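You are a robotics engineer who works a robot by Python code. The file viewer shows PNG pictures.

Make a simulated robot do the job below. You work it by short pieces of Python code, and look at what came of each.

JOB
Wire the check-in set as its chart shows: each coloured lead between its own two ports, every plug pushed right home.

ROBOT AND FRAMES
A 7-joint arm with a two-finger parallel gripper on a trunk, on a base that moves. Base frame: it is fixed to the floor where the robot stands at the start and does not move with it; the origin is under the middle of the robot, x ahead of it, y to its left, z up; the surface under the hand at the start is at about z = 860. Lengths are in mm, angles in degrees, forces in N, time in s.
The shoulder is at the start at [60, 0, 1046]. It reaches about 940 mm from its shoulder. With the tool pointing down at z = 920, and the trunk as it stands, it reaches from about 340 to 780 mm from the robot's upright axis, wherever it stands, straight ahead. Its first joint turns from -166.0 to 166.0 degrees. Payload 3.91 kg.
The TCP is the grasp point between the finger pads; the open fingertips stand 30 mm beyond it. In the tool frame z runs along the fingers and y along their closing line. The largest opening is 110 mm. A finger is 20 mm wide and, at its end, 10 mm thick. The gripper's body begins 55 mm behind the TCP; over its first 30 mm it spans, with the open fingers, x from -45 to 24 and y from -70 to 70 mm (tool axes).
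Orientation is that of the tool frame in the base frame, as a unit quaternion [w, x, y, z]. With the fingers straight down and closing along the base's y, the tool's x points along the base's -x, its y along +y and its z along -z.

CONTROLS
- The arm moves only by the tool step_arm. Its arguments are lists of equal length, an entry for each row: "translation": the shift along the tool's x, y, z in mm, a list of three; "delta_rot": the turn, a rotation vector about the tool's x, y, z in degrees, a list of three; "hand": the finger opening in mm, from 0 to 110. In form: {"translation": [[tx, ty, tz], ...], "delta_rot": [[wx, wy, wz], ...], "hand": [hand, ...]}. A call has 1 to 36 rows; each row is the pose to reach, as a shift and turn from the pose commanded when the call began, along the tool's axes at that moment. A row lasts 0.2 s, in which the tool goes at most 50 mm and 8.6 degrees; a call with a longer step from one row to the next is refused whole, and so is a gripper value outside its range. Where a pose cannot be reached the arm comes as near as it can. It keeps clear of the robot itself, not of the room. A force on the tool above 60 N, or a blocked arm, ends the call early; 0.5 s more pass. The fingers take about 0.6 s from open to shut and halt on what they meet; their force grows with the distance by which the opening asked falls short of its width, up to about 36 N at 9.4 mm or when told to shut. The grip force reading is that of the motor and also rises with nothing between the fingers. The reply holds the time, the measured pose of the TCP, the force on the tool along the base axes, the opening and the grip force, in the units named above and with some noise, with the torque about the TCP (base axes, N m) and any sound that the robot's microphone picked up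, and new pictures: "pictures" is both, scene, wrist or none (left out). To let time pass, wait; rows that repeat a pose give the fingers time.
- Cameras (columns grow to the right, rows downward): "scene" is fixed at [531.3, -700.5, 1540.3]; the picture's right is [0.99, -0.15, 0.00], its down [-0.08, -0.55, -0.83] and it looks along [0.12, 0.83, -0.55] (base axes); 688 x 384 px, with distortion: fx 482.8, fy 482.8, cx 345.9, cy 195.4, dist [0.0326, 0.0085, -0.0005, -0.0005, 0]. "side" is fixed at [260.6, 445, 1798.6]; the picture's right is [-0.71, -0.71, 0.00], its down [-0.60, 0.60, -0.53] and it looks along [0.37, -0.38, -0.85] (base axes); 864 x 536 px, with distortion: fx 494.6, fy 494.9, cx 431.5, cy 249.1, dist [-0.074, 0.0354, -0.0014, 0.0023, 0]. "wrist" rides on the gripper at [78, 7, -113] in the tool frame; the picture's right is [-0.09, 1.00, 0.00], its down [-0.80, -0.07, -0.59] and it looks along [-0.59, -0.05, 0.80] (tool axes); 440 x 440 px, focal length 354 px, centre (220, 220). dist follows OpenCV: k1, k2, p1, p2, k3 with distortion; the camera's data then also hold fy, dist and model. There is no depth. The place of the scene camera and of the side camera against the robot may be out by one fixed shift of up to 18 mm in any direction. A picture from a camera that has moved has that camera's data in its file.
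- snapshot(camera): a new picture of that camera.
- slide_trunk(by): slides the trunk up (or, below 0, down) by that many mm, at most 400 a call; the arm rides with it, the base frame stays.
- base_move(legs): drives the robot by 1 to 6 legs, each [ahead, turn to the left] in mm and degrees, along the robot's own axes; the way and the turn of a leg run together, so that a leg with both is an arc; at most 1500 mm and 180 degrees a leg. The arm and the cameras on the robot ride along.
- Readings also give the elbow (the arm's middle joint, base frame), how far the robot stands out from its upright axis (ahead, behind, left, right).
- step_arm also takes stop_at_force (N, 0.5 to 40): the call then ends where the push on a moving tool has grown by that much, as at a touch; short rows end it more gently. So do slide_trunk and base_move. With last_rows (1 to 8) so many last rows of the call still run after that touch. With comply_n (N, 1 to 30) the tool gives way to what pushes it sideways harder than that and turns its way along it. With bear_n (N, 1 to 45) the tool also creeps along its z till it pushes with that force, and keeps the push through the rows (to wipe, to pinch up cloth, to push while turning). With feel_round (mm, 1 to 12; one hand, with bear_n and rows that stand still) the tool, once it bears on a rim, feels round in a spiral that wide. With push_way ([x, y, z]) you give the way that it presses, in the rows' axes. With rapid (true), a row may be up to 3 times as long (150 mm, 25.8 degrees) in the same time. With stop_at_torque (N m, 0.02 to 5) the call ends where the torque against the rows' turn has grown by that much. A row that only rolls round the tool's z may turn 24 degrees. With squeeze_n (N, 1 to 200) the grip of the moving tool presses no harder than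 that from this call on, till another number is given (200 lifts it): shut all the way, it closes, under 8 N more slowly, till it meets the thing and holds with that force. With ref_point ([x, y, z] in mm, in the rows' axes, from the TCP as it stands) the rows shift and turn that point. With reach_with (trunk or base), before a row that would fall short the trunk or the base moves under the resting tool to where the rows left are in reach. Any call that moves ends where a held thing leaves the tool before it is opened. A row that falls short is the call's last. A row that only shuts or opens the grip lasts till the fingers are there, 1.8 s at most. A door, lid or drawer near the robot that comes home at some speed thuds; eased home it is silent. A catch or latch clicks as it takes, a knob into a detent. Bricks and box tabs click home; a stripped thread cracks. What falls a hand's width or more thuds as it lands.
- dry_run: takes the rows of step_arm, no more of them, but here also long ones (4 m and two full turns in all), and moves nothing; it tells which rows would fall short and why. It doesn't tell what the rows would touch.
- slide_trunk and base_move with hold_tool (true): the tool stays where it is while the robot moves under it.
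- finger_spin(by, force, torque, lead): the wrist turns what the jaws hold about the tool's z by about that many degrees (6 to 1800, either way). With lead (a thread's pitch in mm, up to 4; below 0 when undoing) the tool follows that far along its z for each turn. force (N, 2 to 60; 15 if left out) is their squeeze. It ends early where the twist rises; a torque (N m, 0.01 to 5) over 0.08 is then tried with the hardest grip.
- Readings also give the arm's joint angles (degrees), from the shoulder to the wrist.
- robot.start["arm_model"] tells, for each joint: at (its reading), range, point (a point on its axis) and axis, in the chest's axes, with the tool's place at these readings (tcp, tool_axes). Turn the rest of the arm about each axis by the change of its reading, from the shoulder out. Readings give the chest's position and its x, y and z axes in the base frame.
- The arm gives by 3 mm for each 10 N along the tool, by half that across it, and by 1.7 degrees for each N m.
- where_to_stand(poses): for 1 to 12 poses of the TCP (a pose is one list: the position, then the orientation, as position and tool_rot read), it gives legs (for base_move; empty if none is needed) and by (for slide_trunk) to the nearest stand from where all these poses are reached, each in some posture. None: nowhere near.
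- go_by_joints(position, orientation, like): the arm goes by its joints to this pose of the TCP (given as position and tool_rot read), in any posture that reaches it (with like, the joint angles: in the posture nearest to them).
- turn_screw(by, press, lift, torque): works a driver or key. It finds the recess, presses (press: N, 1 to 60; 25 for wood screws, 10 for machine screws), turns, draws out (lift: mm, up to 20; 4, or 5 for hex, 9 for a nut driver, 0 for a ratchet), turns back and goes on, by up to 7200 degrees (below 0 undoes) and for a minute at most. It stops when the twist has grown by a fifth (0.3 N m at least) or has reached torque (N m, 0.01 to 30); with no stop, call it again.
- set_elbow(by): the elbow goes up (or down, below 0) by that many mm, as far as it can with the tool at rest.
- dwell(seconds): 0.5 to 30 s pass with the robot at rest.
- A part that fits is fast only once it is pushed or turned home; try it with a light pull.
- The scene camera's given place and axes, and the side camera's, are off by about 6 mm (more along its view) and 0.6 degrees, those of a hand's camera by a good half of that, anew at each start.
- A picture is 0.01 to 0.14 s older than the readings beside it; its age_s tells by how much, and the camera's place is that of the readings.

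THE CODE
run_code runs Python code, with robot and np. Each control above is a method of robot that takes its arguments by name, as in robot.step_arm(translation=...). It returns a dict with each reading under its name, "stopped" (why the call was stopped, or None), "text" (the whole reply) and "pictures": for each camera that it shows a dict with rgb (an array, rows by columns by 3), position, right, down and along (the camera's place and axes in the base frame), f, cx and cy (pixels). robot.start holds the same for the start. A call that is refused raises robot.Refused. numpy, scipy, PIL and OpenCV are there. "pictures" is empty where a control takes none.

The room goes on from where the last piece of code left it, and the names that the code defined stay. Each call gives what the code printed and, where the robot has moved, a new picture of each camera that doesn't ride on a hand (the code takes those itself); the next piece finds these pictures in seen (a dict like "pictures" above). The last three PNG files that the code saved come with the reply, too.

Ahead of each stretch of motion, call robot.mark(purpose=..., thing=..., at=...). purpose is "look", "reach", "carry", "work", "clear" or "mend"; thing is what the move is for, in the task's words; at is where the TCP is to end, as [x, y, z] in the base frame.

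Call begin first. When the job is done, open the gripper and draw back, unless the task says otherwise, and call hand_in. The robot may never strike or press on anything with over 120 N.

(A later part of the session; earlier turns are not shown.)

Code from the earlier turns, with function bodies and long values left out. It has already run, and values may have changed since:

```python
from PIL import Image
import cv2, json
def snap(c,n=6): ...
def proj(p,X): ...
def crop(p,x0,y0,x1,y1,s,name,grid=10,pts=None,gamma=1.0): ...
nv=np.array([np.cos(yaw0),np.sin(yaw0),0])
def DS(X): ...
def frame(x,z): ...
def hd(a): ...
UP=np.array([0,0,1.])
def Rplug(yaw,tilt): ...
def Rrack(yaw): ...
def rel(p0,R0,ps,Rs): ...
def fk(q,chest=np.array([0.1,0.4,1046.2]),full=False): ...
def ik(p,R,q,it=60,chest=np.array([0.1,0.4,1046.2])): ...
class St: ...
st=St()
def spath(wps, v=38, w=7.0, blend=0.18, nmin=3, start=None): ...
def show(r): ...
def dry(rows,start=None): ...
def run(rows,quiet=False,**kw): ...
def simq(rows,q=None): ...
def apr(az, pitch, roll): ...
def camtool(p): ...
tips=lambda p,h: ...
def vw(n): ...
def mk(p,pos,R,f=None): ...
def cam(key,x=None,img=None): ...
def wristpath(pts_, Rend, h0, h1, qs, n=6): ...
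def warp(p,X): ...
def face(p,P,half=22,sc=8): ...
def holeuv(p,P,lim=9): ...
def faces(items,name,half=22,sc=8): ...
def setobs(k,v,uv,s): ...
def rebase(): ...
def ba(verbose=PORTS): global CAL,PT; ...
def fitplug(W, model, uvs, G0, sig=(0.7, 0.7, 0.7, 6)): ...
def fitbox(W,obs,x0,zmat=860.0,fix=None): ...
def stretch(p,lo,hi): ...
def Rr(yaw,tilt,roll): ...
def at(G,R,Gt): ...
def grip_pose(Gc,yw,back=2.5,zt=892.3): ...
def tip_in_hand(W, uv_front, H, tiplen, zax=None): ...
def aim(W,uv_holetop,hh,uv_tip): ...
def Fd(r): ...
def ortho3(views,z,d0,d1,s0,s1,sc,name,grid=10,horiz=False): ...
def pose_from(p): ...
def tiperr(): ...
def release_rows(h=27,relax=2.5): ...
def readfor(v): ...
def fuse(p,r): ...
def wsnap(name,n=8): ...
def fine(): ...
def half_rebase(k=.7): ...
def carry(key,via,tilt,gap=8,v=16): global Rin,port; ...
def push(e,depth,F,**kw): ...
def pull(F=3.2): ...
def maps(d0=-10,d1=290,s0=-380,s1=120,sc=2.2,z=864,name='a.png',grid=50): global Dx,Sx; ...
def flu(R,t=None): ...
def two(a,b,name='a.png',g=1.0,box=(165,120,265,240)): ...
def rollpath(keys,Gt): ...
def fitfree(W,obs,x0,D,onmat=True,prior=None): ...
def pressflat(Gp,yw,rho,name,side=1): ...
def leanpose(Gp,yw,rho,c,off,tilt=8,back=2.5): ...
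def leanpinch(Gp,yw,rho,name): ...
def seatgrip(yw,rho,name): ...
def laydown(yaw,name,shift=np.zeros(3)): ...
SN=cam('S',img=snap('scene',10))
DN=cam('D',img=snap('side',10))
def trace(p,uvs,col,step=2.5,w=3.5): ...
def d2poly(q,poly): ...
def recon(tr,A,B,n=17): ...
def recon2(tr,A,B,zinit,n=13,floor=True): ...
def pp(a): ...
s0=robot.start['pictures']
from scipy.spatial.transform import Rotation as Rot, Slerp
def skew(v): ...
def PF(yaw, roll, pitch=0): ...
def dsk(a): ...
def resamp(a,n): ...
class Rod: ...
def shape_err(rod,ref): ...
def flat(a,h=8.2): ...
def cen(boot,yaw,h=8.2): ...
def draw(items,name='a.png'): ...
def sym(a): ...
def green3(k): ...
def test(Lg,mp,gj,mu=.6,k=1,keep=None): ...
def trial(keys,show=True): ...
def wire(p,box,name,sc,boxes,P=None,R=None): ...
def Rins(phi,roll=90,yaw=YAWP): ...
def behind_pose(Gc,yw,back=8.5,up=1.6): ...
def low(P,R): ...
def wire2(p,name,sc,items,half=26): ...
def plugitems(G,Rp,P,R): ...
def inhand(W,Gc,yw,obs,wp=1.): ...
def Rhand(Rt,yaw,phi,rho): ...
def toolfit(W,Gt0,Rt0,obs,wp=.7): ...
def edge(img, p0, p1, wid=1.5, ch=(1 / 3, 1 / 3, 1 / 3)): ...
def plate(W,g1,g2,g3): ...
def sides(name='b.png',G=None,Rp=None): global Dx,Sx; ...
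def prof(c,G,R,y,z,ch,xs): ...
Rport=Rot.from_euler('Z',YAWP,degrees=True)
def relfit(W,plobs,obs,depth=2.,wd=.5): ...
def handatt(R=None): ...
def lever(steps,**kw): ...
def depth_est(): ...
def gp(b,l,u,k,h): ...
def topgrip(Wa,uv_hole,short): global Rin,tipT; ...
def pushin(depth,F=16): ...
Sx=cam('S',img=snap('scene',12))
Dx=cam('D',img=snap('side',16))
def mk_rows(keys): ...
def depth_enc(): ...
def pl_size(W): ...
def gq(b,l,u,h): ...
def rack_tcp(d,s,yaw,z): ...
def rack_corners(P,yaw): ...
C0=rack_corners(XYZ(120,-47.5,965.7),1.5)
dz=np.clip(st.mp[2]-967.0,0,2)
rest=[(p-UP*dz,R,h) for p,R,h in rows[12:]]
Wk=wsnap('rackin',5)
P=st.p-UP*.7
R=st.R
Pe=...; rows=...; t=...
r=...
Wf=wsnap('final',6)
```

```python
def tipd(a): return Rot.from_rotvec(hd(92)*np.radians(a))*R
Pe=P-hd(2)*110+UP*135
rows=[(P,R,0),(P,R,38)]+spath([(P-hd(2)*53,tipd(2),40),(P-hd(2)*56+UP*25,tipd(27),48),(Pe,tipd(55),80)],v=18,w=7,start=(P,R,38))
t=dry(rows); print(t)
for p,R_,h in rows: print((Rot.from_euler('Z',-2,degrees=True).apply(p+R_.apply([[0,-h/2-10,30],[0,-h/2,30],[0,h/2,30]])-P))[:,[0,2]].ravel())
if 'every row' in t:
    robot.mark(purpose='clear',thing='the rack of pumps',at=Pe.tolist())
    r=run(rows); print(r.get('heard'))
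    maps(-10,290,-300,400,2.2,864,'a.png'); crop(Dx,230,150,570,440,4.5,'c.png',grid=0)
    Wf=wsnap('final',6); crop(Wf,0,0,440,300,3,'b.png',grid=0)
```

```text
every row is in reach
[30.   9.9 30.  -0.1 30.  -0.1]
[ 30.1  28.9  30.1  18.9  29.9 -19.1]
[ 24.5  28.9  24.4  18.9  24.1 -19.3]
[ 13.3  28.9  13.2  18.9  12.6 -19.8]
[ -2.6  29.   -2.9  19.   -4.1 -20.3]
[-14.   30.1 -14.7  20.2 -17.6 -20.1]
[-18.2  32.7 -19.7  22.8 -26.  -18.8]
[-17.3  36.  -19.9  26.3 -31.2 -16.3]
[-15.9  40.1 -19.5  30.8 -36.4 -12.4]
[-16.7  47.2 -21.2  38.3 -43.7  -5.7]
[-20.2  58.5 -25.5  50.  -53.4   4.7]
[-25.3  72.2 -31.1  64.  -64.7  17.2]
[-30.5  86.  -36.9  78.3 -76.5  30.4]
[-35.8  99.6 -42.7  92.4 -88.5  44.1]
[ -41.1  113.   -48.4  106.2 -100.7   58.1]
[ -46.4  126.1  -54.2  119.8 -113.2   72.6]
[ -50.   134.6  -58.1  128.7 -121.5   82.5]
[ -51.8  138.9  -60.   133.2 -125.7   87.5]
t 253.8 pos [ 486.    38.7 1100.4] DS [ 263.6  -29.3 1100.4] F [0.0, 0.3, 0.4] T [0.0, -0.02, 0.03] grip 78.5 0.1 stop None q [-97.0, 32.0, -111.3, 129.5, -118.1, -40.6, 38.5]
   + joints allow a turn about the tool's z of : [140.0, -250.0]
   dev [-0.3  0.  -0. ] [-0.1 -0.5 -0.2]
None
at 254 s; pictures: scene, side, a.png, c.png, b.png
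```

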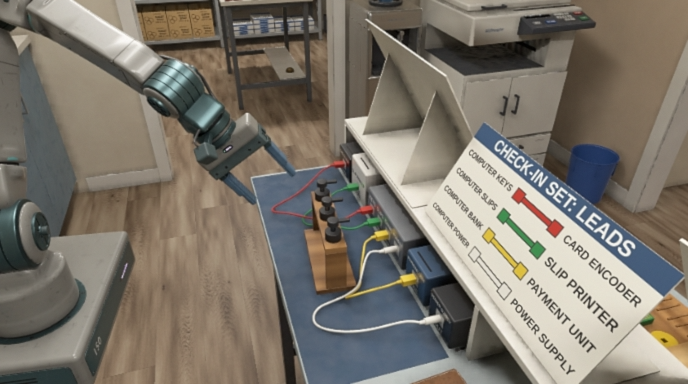

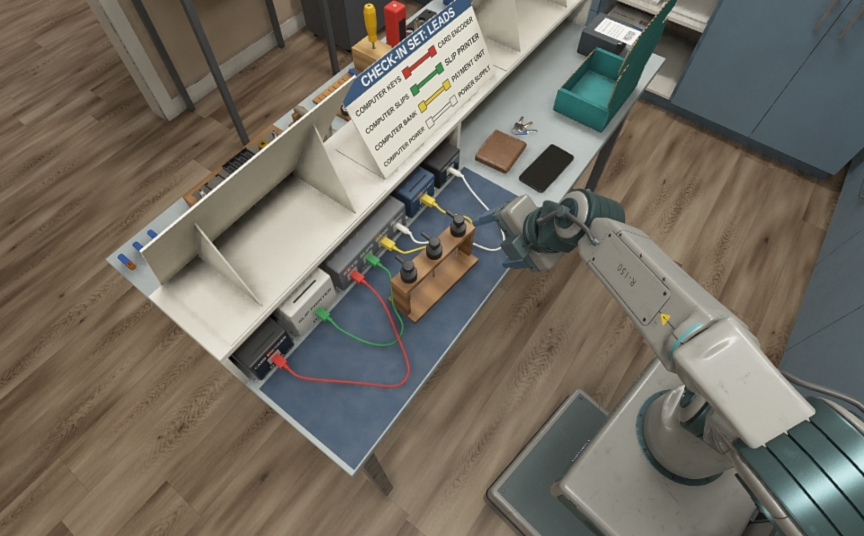

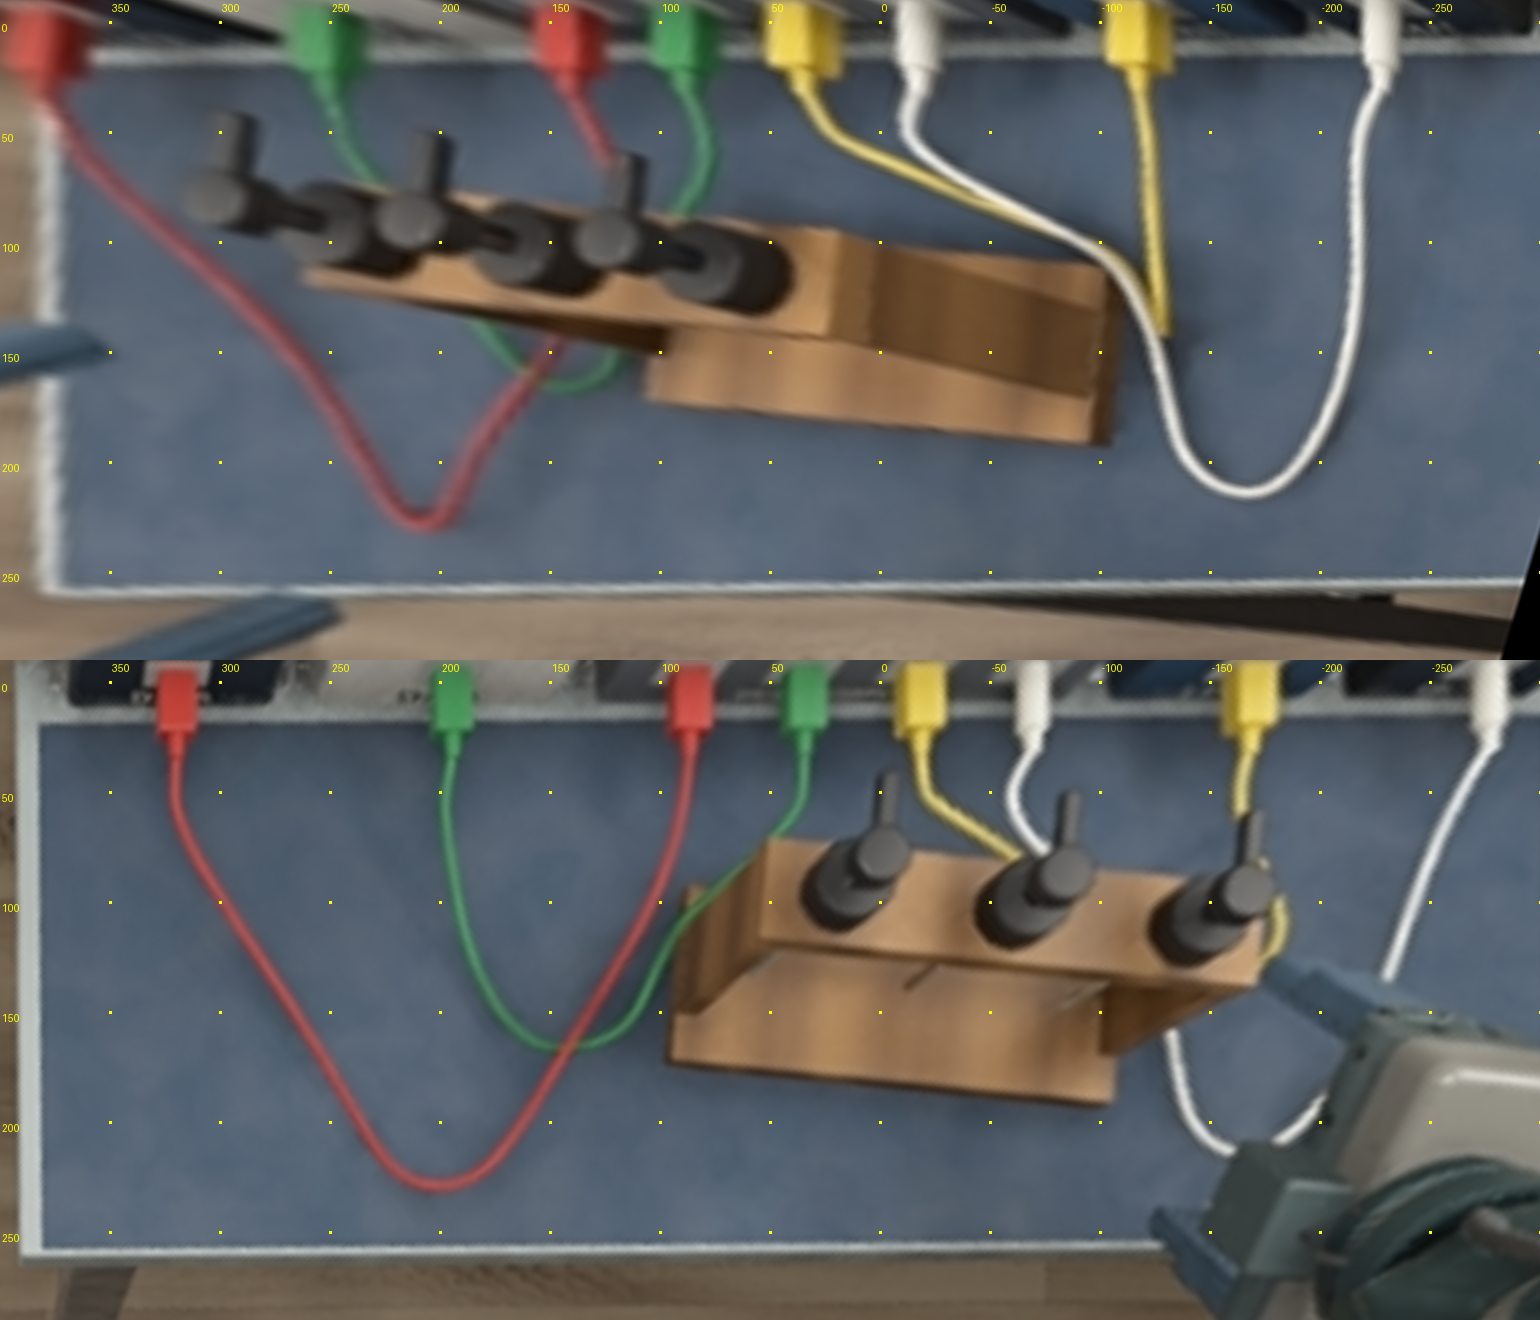

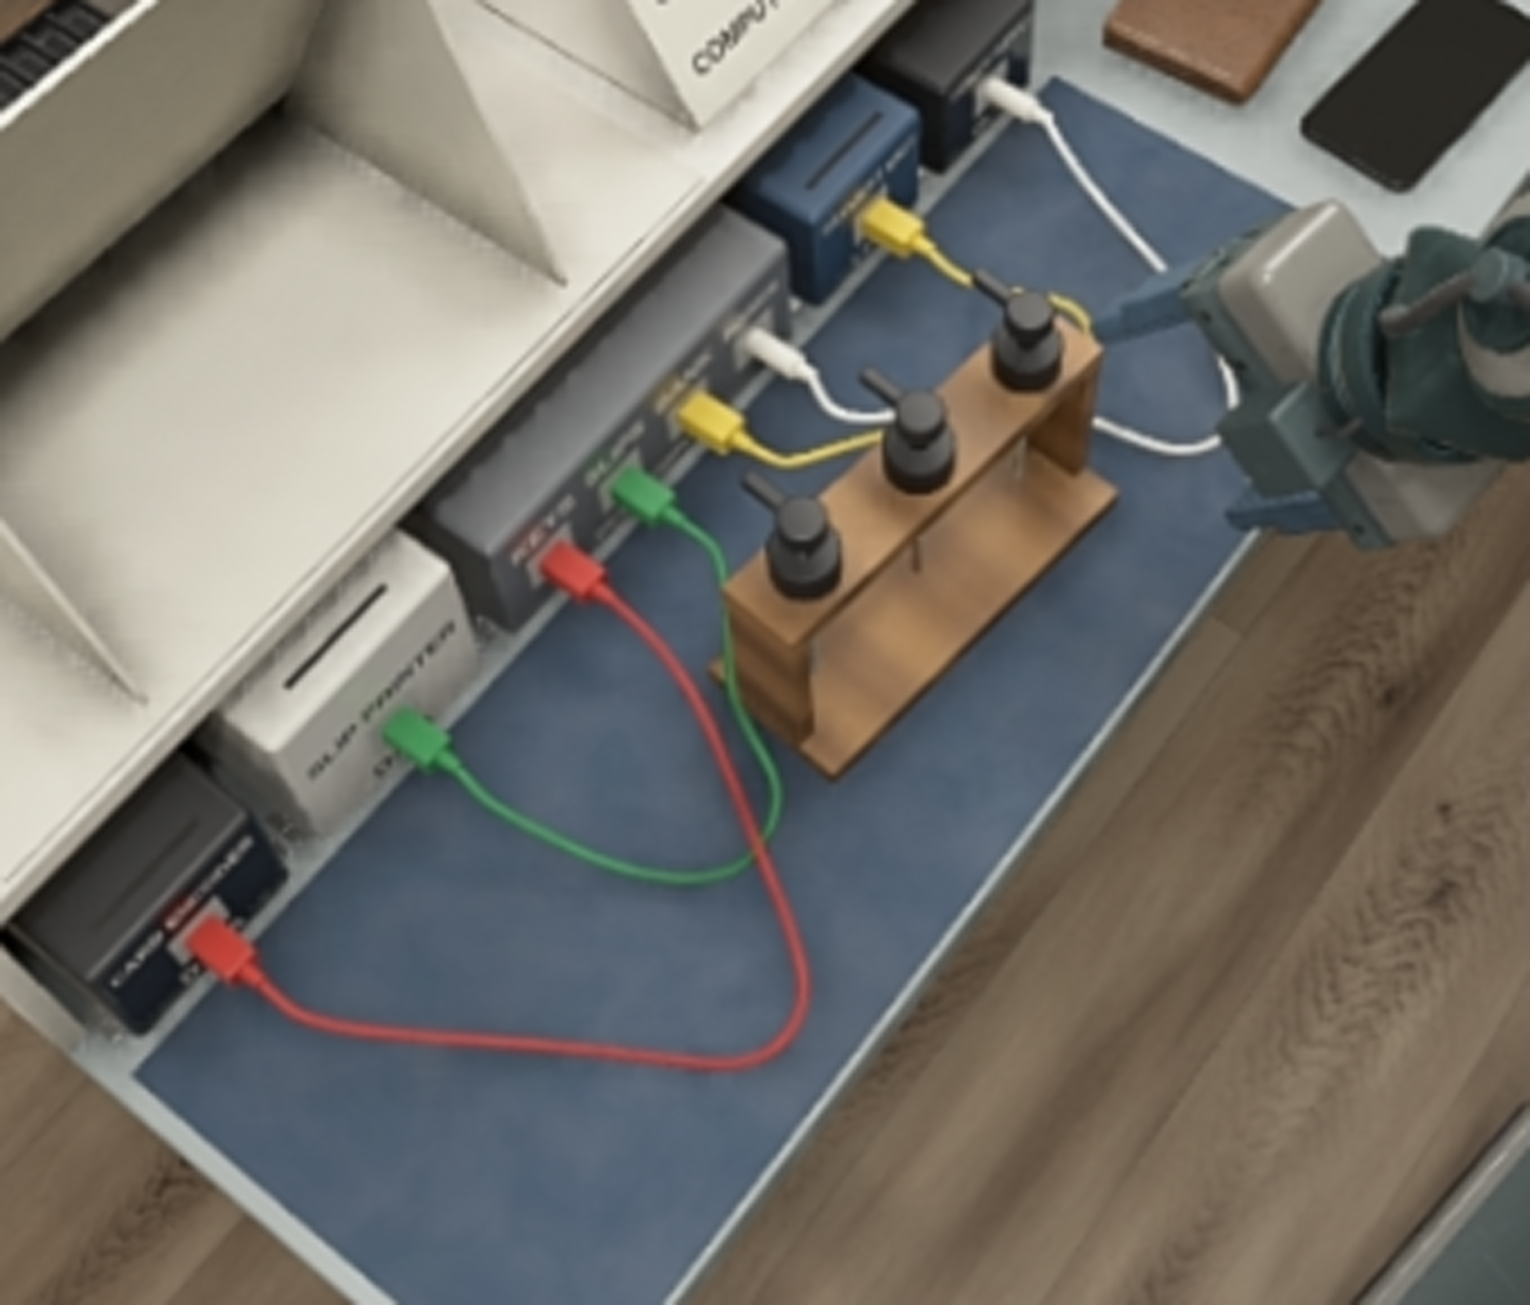

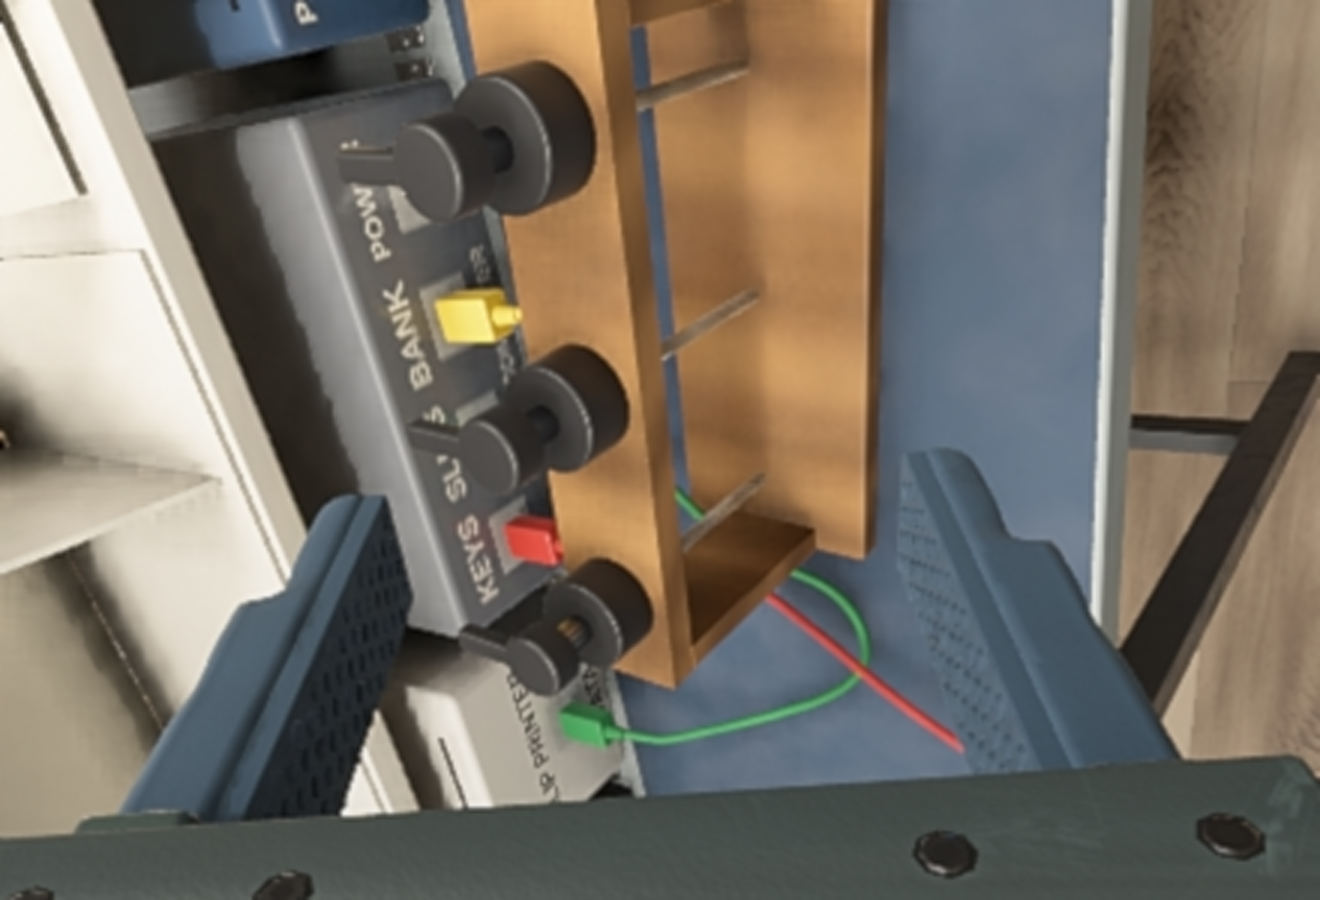

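```python
Sx=cam('S',img=snap('scene',16));Dx=cam('D',img=snap('side',16))
xs=np.arange(-22,20,.25)
for k,ch in [('keys',(1,-1,0)),('enc',(1,-1,0)),('slips',(-1,1,0)),('printer',(-1,1,0))]:
    G=PT[k].copy(); G[2]=895.65; G=G-nv*13.7; v=np.mean([prof(Dx,G,Rport,y,5.45,ch,xs) for y in (-3,0,3)],0); m=v[(xs>-2)&(xs<6)].mean(); lo=v[xs>16].min()
    print(k,'front edge at',xs[(xs>4)&(v<(m+lo)/2)][0],'(13.7 = plate)')
for k in ['slips','printer','bank','power','pay','psu']:
    o=[]
    for a,b in [(SN,Sx),(DN,Dx)]:
        u,v=proj(b,[PT[k]-nv*14])[0].round().astype(int); A=a['rgb'][v-6:v+7,u-8:u+9].astype(float); B=b['rgb'][v-6:v+7,u-8:u+9].astype(float)
        gy,gx=np.gradient(A,axis=(0,1)); o.append(np.round(np.linalg.lstsq(np.c_[gx.ravel(),gy.ravel(),A.ravel(),np.ones(A.size)],B.ravel(),rcond=None)[0][:2],2).tolist())
    print(k,'shift in px since t=166',o)
df=[np.abs(cv2.GaussianBlur(a['rgb'].astype(float),(0,0),1)-cv2.GaussianBlur(b['rgb'].astype(float),(0,0),1)).clip(0,85)*3 for a,b in [(s0['scene'],Sx),(s0['side'],Dx)]]
im=np.zeros((536,688+864,3)); im[:384,:688]=df[0]; im[:,688:]=df[1]; Image.fromarray(im.astype(np.uint8)).save('a.png'); crop(Sx,290,140,470,340,6,'b.png',grid=0);
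```

```text
keys front edge at 12.5 (13.7 = plate)
enc front edge at 12.75 (13.7 = plate)
slips front edge at 12.5 (13.7 = plate)
printer front edge at 13.0 (13.7 = plate)
slips shift in px since t=166 [[-0.04, -0.15], [0.04, -0.07]]
printer shift in px since t=166 [[0.22, -0.2], [-0.07, 0.0]]
bank shift in px since t=166 [[-0.04, -0.03], [-0.02, 0.02]]
power shift in px since t=166 [[-0.05, -0.0], [-0.0, -0.01]]
pay shift in px since t=166 [[-0.01, -0.01], [0.01, -0.0]]
psu shift in px since t=166 [[-0.01, -0.0], [0.01, -0.02]]
at 254 s; pictures: a.png, b.png
```

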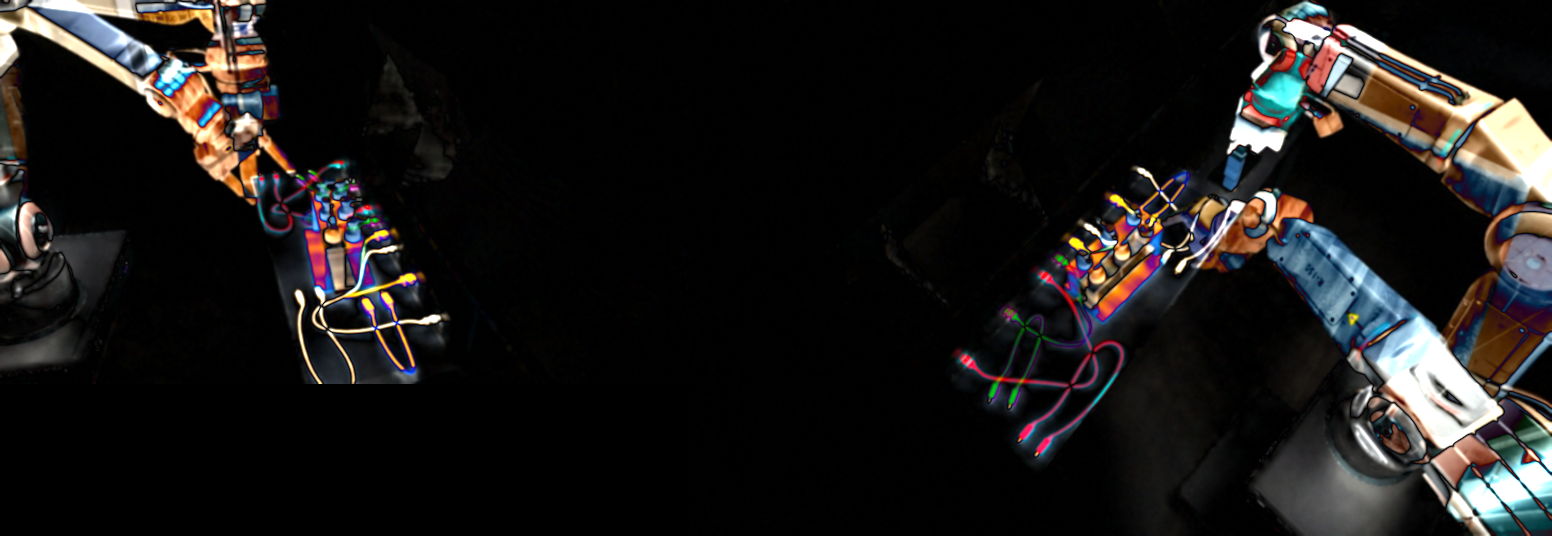

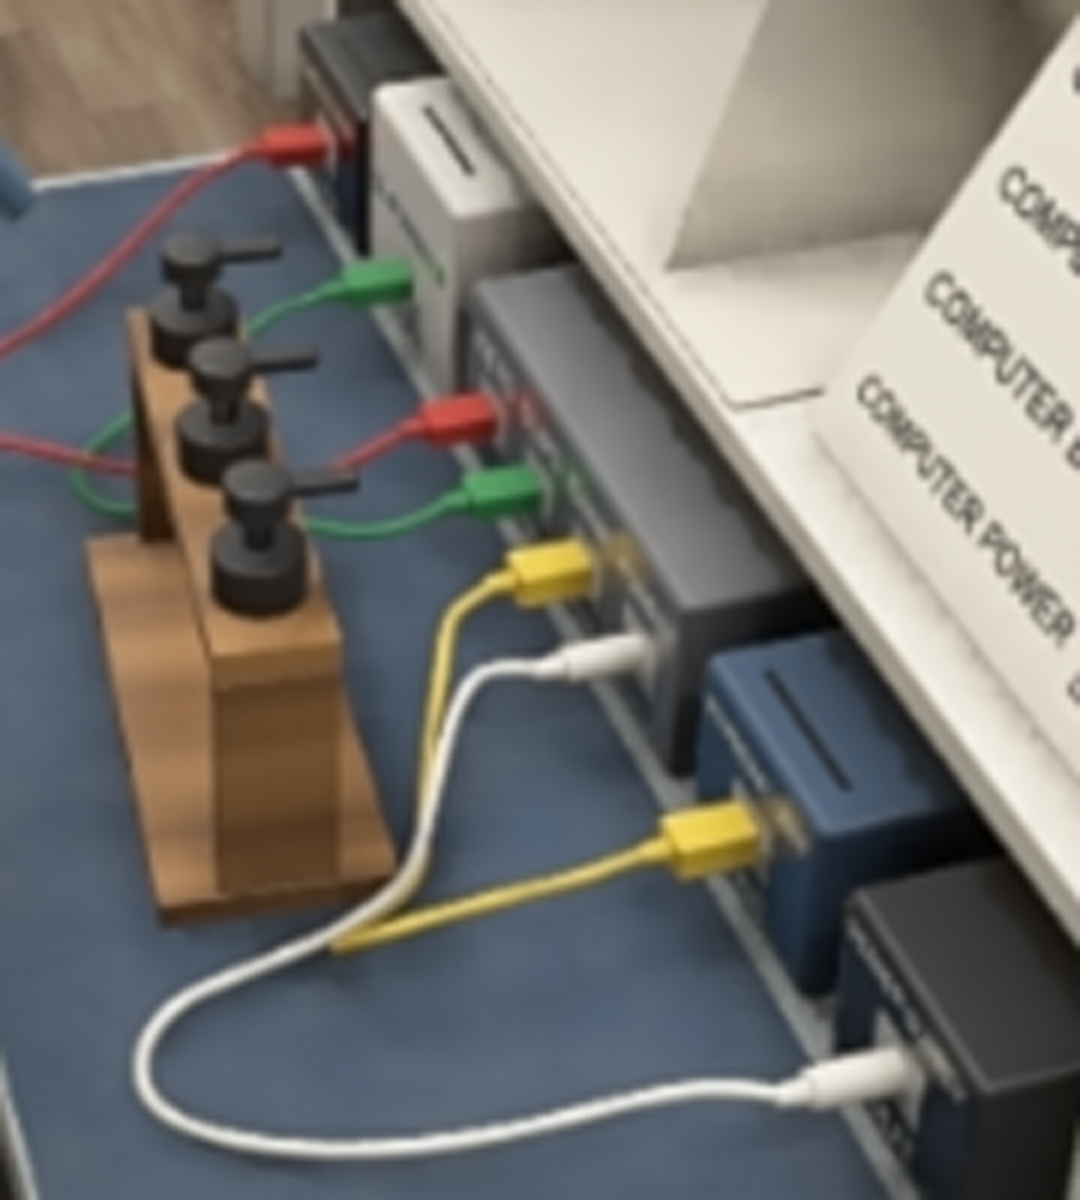

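Request:
hand_in()

```text
Handed in.
```

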